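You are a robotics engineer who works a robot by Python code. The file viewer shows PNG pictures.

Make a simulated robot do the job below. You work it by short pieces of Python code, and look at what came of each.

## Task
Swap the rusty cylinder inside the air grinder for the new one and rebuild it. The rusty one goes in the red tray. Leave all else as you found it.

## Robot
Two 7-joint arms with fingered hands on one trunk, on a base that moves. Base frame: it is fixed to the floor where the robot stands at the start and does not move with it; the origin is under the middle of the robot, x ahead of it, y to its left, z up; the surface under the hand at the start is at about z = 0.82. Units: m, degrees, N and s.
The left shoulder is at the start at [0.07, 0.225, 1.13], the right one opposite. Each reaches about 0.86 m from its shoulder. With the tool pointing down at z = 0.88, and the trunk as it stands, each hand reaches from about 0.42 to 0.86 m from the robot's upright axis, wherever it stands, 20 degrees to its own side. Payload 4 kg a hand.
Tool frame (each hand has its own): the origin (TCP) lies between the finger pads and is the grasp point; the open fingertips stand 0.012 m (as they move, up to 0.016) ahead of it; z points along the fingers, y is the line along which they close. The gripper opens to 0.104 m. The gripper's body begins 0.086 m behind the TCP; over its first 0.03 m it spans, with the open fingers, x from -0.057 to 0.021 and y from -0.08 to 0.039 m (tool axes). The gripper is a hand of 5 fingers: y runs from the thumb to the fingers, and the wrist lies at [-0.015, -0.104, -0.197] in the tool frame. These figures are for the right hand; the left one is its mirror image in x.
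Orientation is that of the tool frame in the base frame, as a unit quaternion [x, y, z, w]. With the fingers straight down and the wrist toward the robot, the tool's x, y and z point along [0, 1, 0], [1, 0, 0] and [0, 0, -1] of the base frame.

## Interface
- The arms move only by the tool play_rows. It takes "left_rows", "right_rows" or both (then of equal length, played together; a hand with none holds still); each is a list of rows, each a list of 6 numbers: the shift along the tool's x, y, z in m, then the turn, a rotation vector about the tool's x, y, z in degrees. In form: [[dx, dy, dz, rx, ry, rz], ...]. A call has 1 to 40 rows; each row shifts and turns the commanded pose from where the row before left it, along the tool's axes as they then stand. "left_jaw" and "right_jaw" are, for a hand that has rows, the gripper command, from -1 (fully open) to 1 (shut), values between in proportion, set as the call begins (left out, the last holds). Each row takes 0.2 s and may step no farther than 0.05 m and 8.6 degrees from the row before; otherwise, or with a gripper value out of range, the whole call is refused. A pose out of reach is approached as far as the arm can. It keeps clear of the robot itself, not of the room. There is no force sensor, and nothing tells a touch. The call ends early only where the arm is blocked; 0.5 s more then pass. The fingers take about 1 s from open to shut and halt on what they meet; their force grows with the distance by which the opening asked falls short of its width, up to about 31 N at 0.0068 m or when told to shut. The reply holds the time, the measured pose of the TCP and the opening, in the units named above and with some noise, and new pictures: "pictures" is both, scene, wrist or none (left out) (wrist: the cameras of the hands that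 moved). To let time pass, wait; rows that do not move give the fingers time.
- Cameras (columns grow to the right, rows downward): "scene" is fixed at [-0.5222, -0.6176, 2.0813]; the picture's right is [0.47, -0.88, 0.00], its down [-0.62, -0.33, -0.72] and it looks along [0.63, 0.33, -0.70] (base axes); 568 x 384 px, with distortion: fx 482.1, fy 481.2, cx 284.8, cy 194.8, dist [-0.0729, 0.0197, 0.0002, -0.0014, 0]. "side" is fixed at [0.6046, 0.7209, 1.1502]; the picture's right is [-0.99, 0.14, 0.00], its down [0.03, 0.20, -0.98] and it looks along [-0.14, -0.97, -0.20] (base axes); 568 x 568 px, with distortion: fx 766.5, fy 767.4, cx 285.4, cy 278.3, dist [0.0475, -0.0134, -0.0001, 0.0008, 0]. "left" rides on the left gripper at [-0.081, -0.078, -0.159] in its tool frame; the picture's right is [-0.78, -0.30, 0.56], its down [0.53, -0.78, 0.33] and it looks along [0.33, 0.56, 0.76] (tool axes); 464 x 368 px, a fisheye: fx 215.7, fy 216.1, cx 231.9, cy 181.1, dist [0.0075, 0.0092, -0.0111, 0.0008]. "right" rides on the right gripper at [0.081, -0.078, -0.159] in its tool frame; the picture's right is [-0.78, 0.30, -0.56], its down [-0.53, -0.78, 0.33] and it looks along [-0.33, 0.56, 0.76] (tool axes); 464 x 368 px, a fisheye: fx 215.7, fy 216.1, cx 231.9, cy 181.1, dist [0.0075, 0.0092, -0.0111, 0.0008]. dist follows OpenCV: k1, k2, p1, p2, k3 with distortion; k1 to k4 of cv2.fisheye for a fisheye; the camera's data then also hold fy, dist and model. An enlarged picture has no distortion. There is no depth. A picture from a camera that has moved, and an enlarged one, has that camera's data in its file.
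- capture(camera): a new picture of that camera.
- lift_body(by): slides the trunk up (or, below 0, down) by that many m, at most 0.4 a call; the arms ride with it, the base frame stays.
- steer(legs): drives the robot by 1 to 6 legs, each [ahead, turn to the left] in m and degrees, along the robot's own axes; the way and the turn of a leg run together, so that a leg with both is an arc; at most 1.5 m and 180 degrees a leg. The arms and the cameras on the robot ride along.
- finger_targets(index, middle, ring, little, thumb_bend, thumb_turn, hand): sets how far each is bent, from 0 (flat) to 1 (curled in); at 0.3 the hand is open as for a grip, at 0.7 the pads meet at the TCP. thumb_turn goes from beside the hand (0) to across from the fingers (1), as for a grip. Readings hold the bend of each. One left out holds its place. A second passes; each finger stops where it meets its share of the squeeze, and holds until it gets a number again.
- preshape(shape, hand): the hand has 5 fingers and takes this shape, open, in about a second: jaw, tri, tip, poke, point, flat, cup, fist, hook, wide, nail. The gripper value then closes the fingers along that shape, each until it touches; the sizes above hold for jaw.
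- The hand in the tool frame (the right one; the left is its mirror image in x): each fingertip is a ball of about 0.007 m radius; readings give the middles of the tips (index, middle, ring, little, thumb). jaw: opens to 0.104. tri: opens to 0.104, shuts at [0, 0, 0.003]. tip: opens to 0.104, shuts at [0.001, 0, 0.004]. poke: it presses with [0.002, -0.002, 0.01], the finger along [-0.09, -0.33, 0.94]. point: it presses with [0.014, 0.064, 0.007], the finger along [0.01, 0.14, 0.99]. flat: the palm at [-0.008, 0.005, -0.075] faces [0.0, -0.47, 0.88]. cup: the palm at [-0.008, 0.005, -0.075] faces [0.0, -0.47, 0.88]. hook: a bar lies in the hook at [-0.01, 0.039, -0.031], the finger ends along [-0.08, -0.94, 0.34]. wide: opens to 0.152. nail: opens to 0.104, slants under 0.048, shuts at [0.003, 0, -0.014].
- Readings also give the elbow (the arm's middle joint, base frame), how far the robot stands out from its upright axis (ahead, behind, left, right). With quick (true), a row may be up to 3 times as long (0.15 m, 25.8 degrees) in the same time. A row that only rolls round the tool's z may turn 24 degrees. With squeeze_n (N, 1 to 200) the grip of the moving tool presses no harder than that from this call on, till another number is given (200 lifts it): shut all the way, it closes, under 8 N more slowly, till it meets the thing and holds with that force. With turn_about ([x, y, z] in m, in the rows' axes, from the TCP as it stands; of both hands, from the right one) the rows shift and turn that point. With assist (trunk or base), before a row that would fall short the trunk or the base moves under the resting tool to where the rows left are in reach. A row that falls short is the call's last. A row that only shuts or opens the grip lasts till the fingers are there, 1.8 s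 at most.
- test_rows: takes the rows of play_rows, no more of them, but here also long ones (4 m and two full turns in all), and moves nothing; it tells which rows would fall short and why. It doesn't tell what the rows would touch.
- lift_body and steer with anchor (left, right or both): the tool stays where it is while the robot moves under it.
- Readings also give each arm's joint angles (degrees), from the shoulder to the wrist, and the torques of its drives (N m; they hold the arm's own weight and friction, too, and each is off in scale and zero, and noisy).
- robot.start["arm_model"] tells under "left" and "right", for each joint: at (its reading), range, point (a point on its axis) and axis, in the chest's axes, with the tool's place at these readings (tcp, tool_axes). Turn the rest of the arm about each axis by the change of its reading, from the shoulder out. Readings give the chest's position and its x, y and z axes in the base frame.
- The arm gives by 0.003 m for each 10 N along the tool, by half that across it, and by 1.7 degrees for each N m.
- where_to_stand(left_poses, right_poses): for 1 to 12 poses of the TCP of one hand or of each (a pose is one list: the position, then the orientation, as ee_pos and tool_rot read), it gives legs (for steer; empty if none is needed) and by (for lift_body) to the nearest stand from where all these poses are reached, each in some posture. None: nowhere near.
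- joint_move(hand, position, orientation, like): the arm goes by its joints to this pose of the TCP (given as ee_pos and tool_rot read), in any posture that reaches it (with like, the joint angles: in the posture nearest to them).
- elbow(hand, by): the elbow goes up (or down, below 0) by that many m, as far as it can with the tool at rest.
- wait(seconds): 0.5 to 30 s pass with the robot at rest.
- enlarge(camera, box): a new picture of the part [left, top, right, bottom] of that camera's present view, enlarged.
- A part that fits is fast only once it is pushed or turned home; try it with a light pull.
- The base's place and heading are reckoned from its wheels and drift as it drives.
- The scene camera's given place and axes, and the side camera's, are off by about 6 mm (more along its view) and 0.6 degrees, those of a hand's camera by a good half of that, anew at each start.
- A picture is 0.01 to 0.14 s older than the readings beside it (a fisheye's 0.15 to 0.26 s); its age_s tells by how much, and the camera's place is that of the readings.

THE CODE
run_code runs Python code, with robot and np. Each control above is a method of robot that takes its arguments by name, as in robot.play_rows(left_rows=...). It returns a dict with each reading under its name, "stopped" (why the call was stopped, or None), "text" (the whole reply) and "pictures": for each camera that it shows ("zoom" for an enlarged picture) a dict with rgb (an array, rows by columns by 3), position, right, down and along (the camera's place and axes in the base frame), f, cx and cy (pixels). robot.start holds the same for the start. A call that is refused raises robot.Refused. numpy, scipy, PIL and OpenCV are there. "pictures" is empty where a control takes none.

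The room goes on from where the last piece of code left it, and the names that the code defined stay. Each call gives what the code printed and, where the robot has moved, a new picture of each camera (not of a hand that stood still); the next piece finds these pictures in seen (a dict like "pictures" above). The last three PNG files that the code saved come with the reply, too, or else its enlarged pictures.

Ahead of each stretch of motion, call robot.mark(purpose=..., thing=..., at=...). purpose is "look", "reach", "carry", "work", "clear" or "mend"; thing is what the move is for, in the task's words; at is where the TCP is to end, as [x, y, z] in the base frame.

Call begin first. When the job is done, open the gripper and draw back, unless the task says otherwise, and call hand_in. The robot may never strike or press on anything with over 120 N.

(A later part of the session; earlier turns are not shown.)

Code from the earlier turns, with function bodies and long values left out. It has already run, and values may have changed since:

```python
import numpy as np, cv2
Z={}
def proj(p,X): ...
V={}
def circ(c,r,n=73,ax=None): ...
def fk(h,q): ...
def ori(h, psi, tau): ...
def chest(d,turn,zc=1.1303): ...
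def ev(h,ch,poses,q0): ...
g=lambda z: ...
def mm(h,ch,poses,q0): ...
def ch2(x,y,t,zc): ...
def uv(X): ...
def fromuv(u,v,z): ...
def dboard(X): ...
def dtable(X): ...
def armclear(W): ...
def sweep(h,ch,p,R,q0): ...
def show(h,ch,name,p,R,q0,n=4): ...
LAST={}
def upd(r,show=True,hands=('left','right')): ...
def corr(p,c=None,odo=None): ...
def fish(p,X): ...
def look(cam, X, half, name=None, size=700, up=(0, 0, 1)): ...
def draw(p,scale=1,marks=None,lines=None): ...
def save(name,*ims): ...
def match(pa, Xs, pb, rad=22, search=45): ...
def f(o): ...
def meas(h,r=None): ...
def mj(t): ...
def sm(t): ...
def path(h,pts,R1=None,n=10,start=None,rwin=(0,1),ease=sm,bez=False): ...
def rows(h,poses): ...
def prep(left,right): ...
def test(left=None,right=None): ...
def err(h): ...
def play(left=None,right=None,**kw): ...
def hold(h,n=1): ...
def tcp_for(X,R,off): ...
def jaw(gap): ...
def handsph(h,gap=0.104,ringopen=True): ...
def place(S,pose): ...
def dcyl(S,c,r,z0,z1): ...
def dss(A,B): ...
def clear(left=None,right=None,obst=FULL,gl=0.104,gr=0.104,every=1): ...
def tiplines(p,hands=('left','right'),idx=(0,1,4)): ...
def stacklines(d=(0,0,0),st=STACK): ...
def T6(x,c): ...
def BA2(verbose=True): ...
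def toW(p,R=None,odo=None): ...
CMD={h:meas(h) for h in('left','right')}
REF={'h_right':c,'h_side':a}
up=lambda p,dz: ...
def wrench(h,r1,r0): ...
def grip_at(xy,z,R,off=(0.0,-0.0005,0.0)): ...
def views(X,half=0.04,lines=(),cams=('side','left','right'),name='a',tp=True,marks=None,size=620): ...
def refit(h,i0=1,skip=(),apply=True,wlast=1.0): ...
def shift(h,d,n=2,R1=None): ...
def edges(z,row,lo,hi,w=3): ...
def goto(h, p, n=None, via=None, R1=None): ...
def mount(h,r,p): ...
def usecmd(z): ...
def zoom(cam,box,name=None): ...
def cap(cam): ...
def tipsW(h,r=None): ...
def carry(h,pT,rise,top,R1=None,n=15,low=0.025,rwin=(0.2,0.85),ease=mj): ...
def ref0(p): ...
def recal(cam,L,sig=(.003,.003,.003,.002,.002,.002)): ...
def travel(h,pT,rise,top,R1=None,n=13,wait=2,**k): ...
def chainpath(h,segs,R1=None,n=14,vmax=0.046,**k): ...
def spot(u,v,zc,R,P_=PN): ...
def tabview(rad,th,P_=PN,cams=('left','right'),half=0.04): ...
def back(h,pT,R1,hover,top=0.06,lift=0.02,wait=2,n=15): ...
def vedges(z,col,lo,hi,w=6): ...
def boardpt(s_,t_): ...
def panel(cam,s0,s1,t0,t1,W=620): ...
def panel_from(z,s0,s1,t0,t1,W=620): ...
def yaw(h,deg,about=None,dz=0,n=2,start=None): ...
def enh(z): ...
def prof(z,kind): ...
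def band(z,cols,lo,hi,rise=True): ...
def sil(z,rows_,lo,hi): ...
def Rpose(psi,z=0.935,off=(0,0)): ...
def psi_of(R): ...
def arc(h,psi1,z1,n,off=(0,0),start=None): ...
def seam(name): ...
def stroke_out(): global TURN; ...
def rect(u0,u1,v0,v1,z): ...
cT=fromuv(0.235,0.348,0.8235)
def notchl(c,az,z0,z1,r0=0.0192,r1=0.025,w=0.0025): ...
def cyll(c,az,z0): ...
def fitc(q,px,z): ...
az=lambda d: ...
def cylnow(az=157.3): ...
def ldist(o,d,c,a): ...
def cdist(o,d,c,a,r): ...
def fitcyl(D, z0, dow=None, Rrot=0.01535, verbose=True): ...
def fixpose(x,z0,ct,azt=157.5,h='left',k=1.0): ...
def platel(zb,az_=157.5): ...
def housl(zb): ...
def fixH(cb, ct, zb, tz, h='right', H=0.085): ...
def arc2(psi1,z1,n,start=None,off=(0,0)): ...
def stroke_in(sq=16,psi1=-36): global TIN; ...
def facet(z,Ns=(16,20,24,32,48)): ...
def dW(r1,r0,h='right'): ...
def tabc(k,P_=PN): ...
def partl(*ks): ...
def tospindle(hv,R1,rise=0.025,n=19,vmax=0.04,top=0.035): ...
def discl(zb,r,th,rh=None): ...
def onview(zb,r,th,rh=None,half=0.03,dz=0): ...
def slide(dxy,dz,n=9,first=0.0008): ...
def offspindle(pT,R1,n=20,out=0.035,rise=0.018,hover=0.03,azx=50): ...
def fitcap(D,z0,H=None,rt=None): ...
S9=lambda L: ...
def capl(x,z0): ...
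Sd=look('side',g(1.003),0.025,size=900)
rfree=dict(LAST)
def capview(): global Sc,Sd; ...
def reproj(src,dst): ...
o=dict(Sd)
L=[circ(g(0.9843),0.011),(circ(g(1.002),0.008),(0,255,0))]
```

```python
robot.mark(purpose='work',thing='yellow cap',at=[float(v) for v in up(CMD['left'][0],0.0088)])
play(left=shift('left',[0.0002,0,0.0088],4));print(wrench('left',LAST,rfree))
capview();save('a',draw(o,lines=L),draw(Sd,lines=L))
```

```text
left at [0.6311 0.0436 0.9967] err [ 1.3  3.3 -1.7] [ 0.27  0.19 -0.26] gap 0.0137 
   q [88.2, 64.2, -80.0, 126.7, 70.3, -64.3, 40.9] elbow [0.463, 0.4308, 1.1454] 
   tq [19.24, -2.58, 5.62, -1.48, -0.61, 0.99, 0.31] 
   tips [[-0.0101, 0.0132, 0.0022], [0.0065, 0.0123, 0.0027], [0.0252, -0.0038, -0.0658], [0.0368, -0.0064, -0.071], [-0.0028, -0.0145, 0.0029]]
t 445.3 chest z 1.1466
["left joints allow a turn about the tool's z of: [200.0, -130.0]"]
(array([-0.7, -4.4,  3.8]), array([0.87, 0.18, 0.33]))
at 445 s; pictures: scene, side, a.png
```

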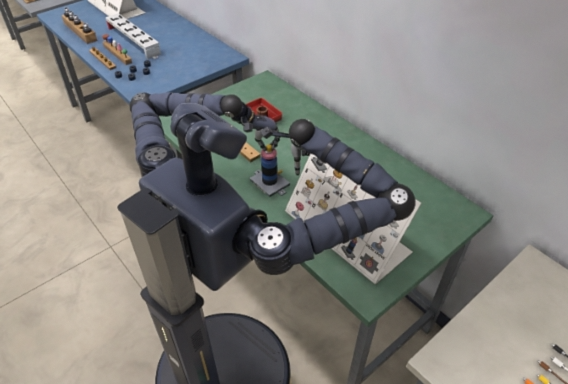

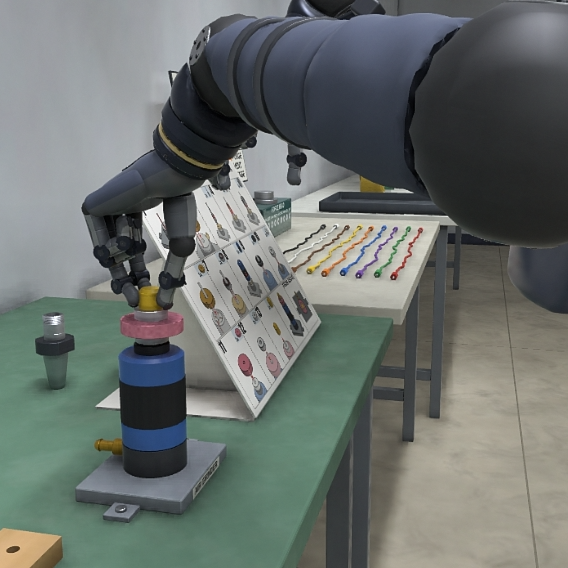

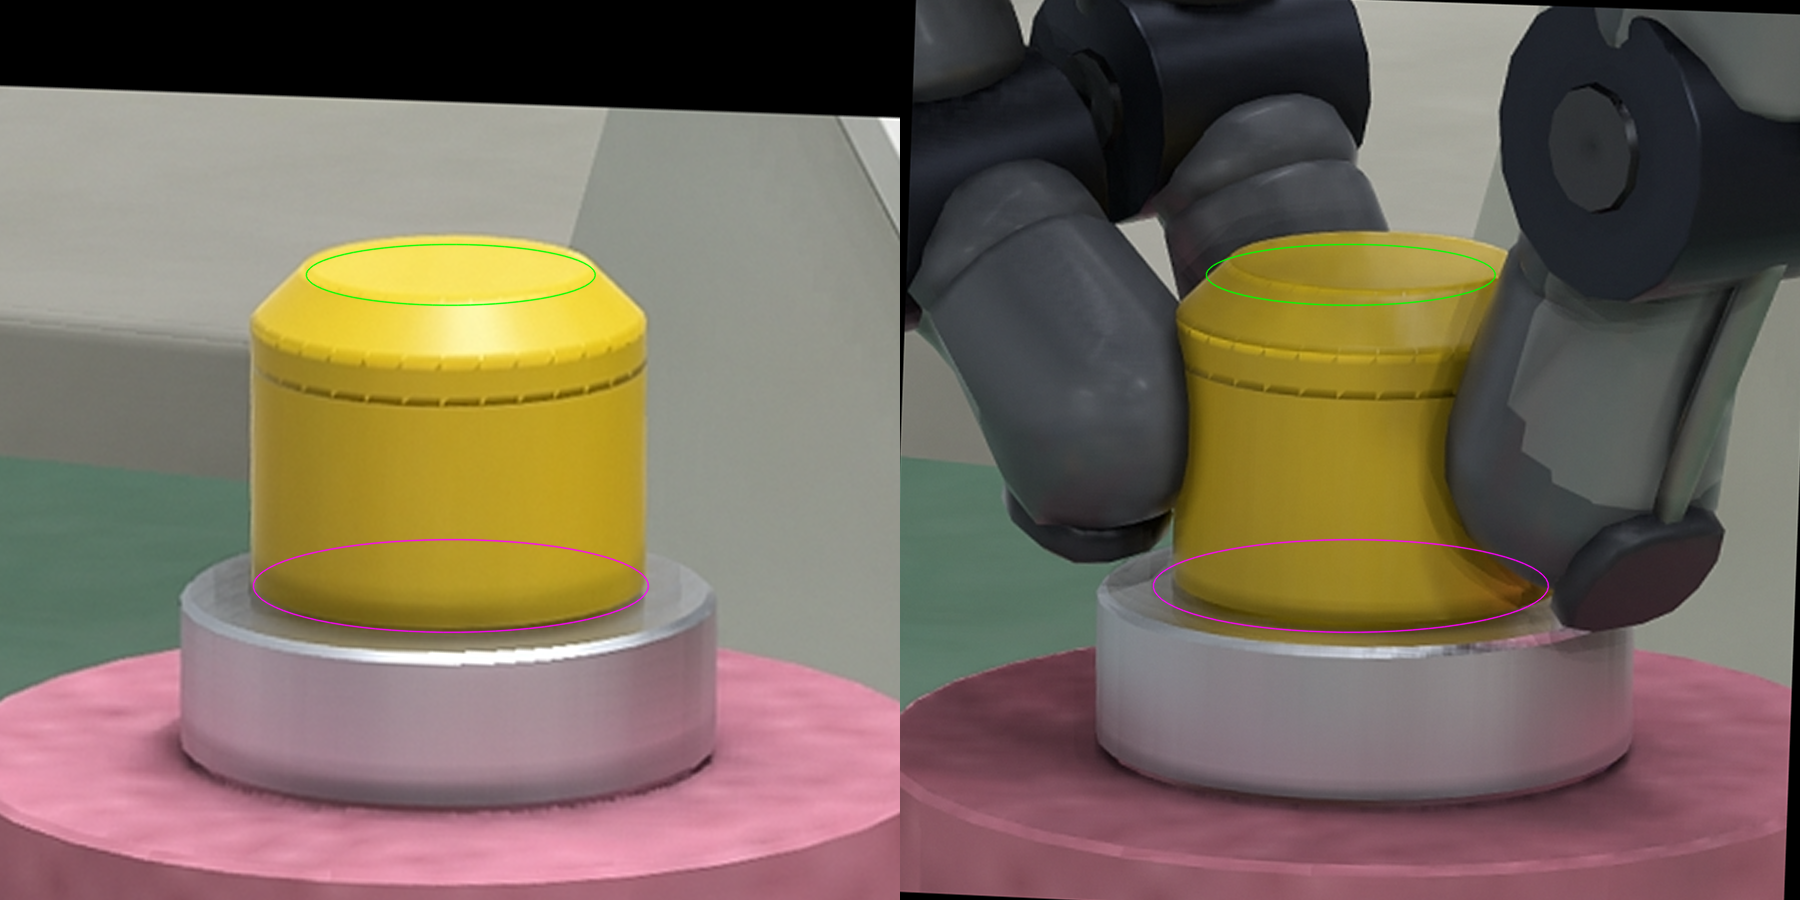

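```python
p0,R0=CMD['left'];pn=p0+[0.0006,0,-0.0022];pE=np.array([0.64,0.25,1.06])
ps0=[(pn,R0),(pn,R0),(pn,R0)]
ps=chainpath('left',[[up(pn,0.03)],[up(pn,0.06),pE+[0,-0.08,0],pE]],ori('left',-35,0),n=12,ease=mj,rwin=(0.3,1),start=ps0[-1])
t=robot.test_rows(**prep(ps0+ps,None))['text'];assert t.startswith('every row'),t
robot.mark(purpose='clear',thing='yellow cap',at=pE.tolist())
play(left=ps0[:1])
play(left=hold('left',1),left_jaw=jaw(0.05))
play(left=ps,left_jaw=-1)
capview();save('a',draw(o,lines=L),draw(Sd,lines=L))
F=look('side',g(0.92),0.11,size=900);o2=dict(F);o2['rgb']=reproj(Z['sg'],F)
save('b',draw(o2),draw(F));seam('m7');print(facet(Z['m7'],(24,)))
```

```text
left at [0.6306 0.0431 0.9967] err [0.2 2.8 0.5] [ 0.21  0.04 -0.25] gap 0.0138 
   q [88.1, 64.2, -79.9, 126.8, 70.1, -64.1, 41.0] elbow [0.4637, 0.4335, 1.1442] 
   tq [17.7, -1.24, 5.01, -2.0, -0.42, 0.78, 0.17] 
   tips [[-0.0101, 0.0132, 0.0022], [0.0074, 0.0114, 0.0038], [0.0252, -0.0038, -0.0658], [0.0368, -0.0064, -0.071], [-0.0028, -0.0145, 0.0029]]
t 446.1 chest z 1.1468
["left joints allow a turn about the tool's z of: [200.0, -130.0]"]
left at [0.6307 0.0433 0.9965] err [0.3 3.  0.3] [ 0.21  0.04 -0.25] gap 0.0496 
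   q [88.1, 64.2, -79.9, 126.7, 70.2, -64.1, 40.9] elbow [0.4637, 0.4335, 1.1442] 
   tq [17.67, -0.97, 4.76, -1.87, -0.64, 0.64, 0.21] 
   tips [[-0.0093, 0.0319, 0.004], [0.0073, 0.0319, 0.0037], [0.0252, -0.0072, -0.055], [0.0358, -0.008, -0.0629], [-0.0008, -0.035, 0.003]]
t 447.8 chest z 1.1465
["left joints allow a turn about the tool's z of: [200.0, -130.0]"]
left at [0.6411 0.2517 1.0593] err [ 1.1  1.7 -0.7] [-0.14  0.04 -0.18] gap 0.0958 
   q [90.3, 90.9, -69.4, 116.7, 96.1, -71.9, 6.1] elbow [0.3323, 0.5067, 1.1563] 
   tq [11.38, -1.88, 4.85, -2.61, -0.3, 0.66, 0.21] 
   tips [[-0.0092, 0.0585, 0.0027], [0.0082, 0.0588, 0.0031], [0.0255, -0.0072, -0.0554], [0.037, -0.0079, -0.0618], [0.0012, -0.0596, 0.0009]]
t 450.4 chest z 1.1465
["left joints allow a turn about the tool's z of: [170.0, -160.0]"]
rise mm -0.01 tilt px -0.13
{24: (0.095, 6.12)}
at 455 s; pictures: scene, left, side, a.png, b.png
```

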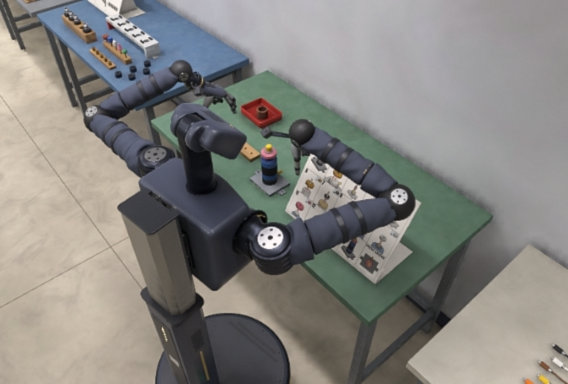

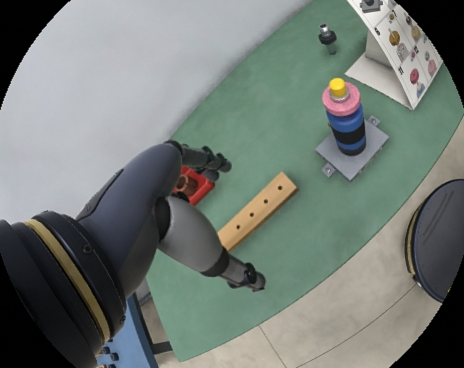

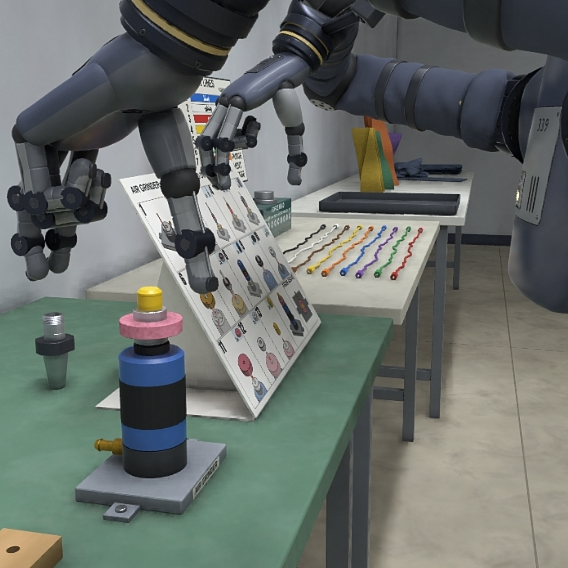

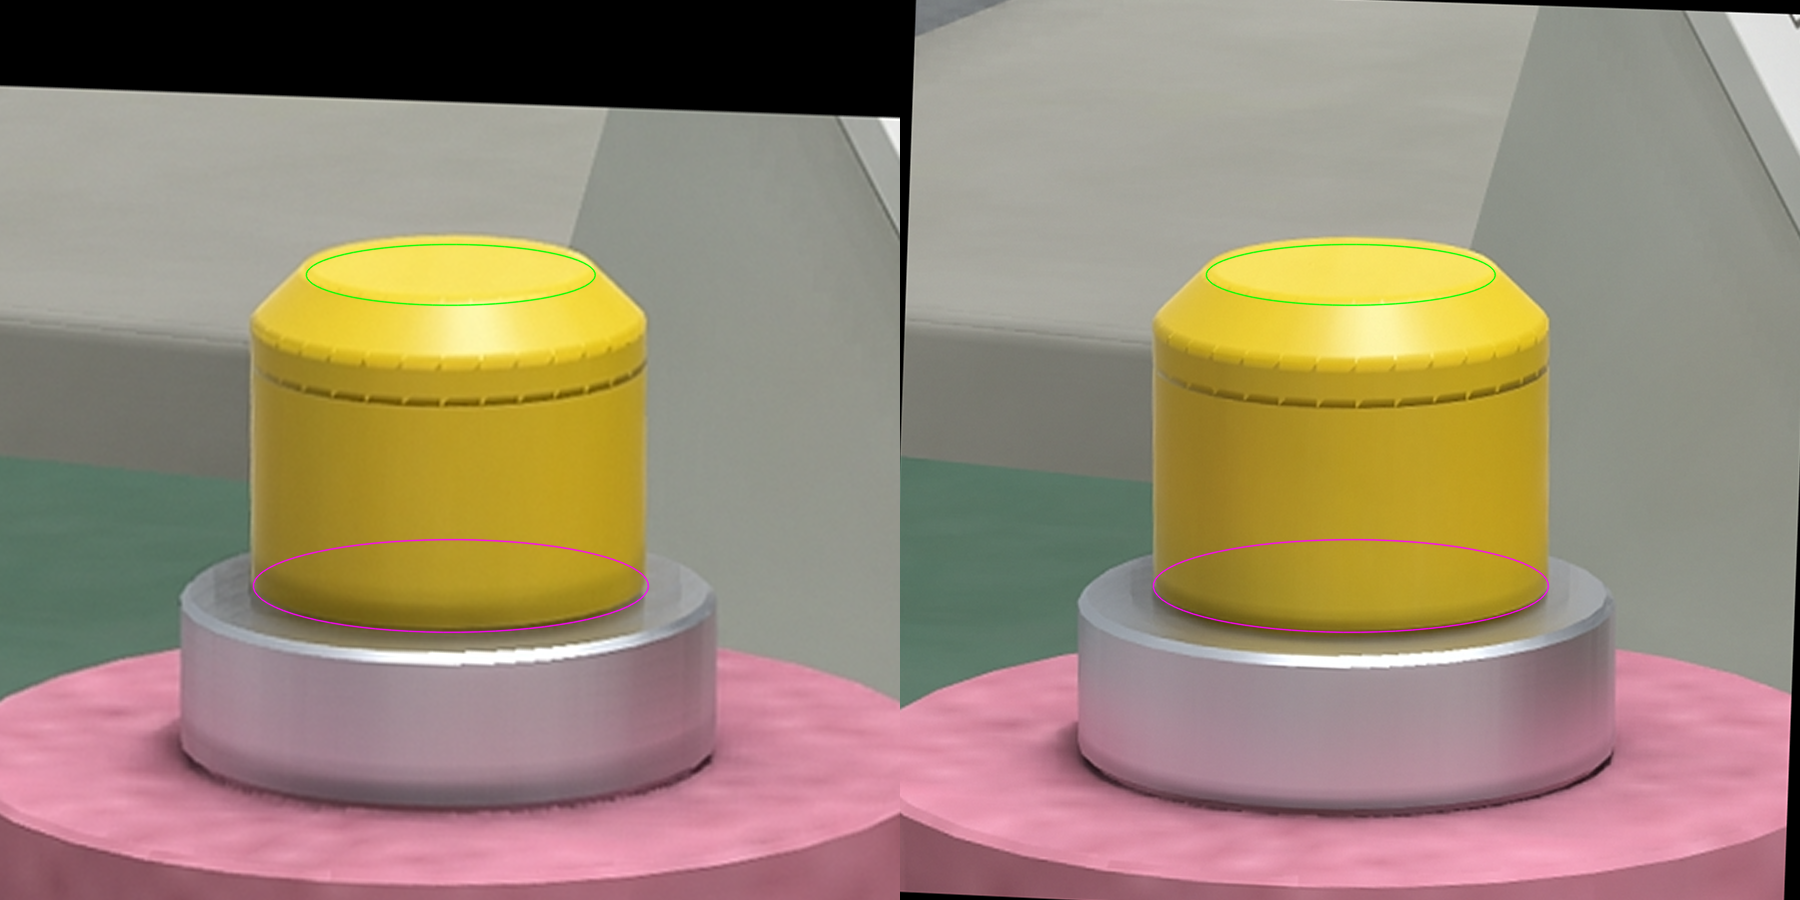

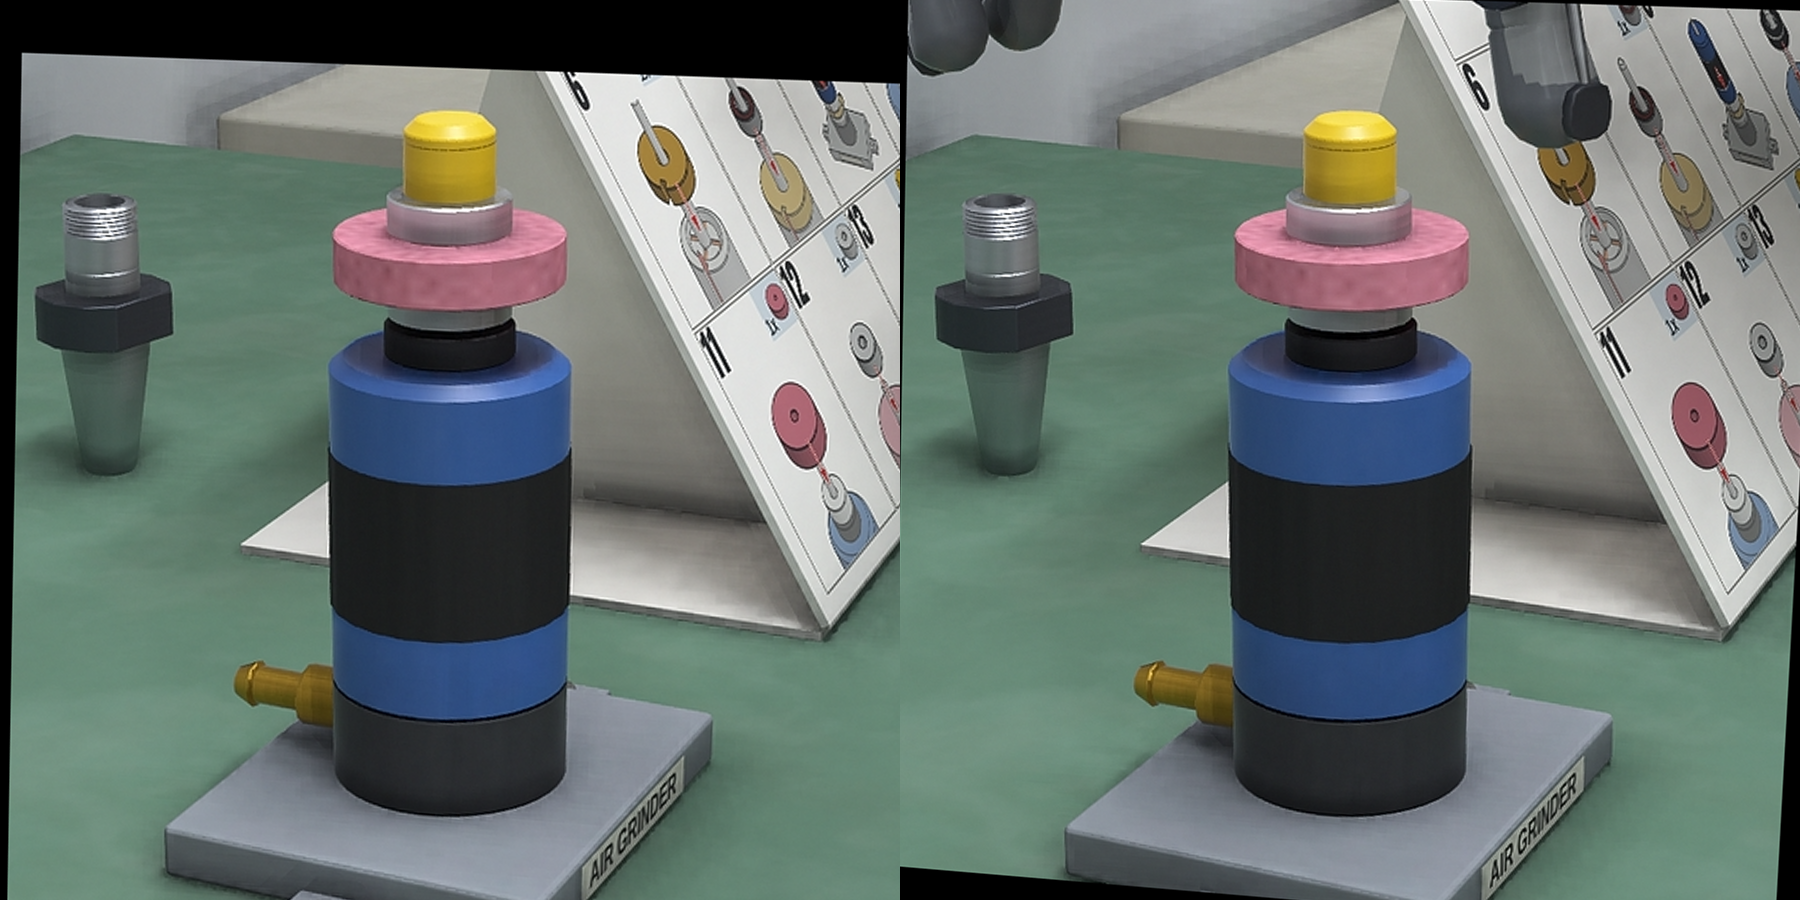

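```python
s0=robot.start['pictures']['scene']['rgb'];s1=robot.capture(camera='scene')['pictures']['scene']['rgb']
cr=lambda im:cv2.resize(im[55:315,130:500],None,fx=2.4,fy=2.4,interpolation=cv2.INTER_CUBIC)
save('a',cr(s0),cr(s1))
views(up(cT,0.015),0.11,[],cams=('scene','right'),name='b',tp=False,size=700)
```

```text
at 458 s; pictures: a.png, b.png
```

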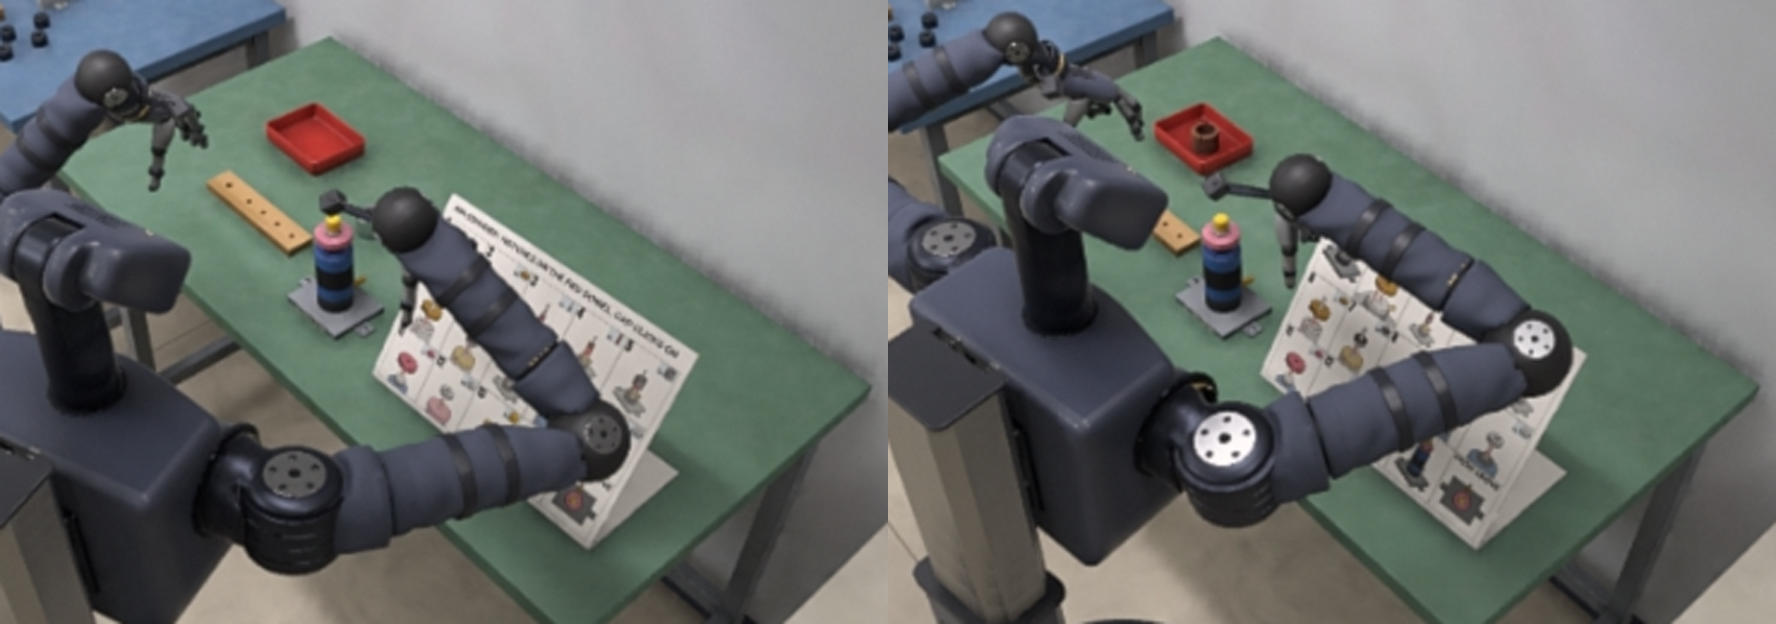

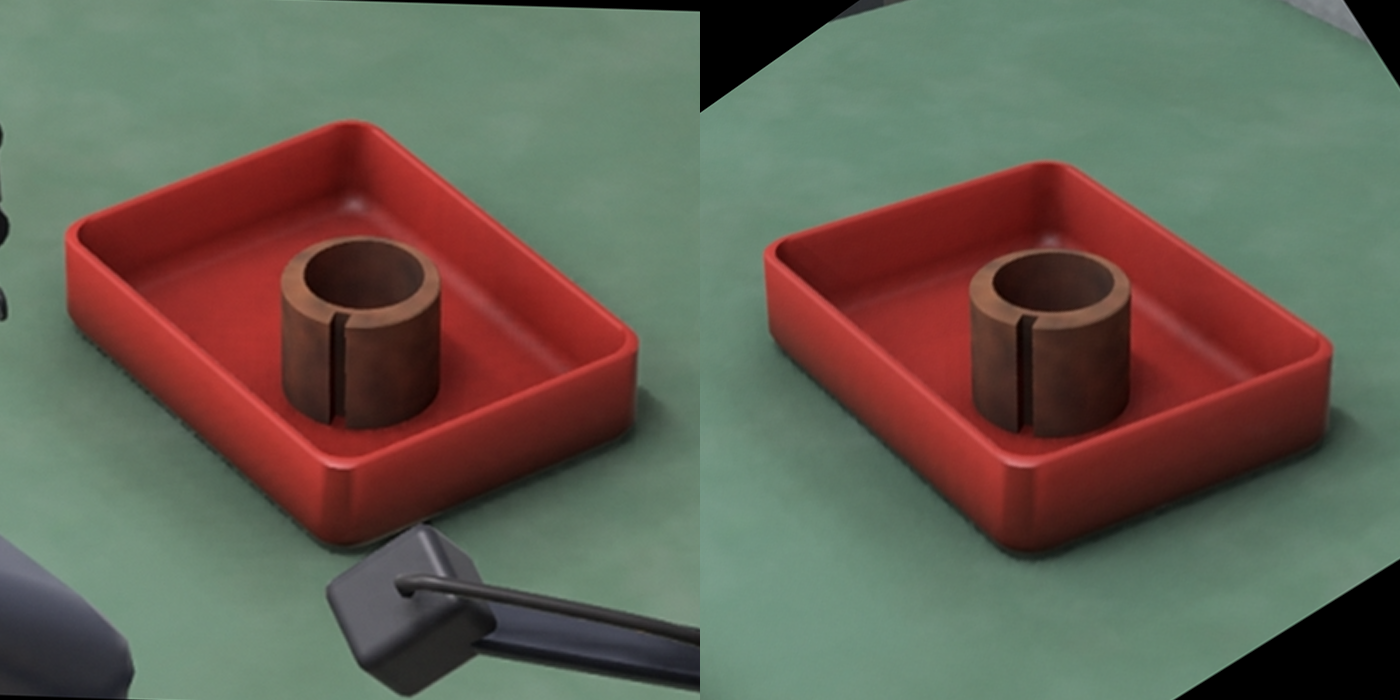

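Request:
hand_in()

```text
Handed in.
```

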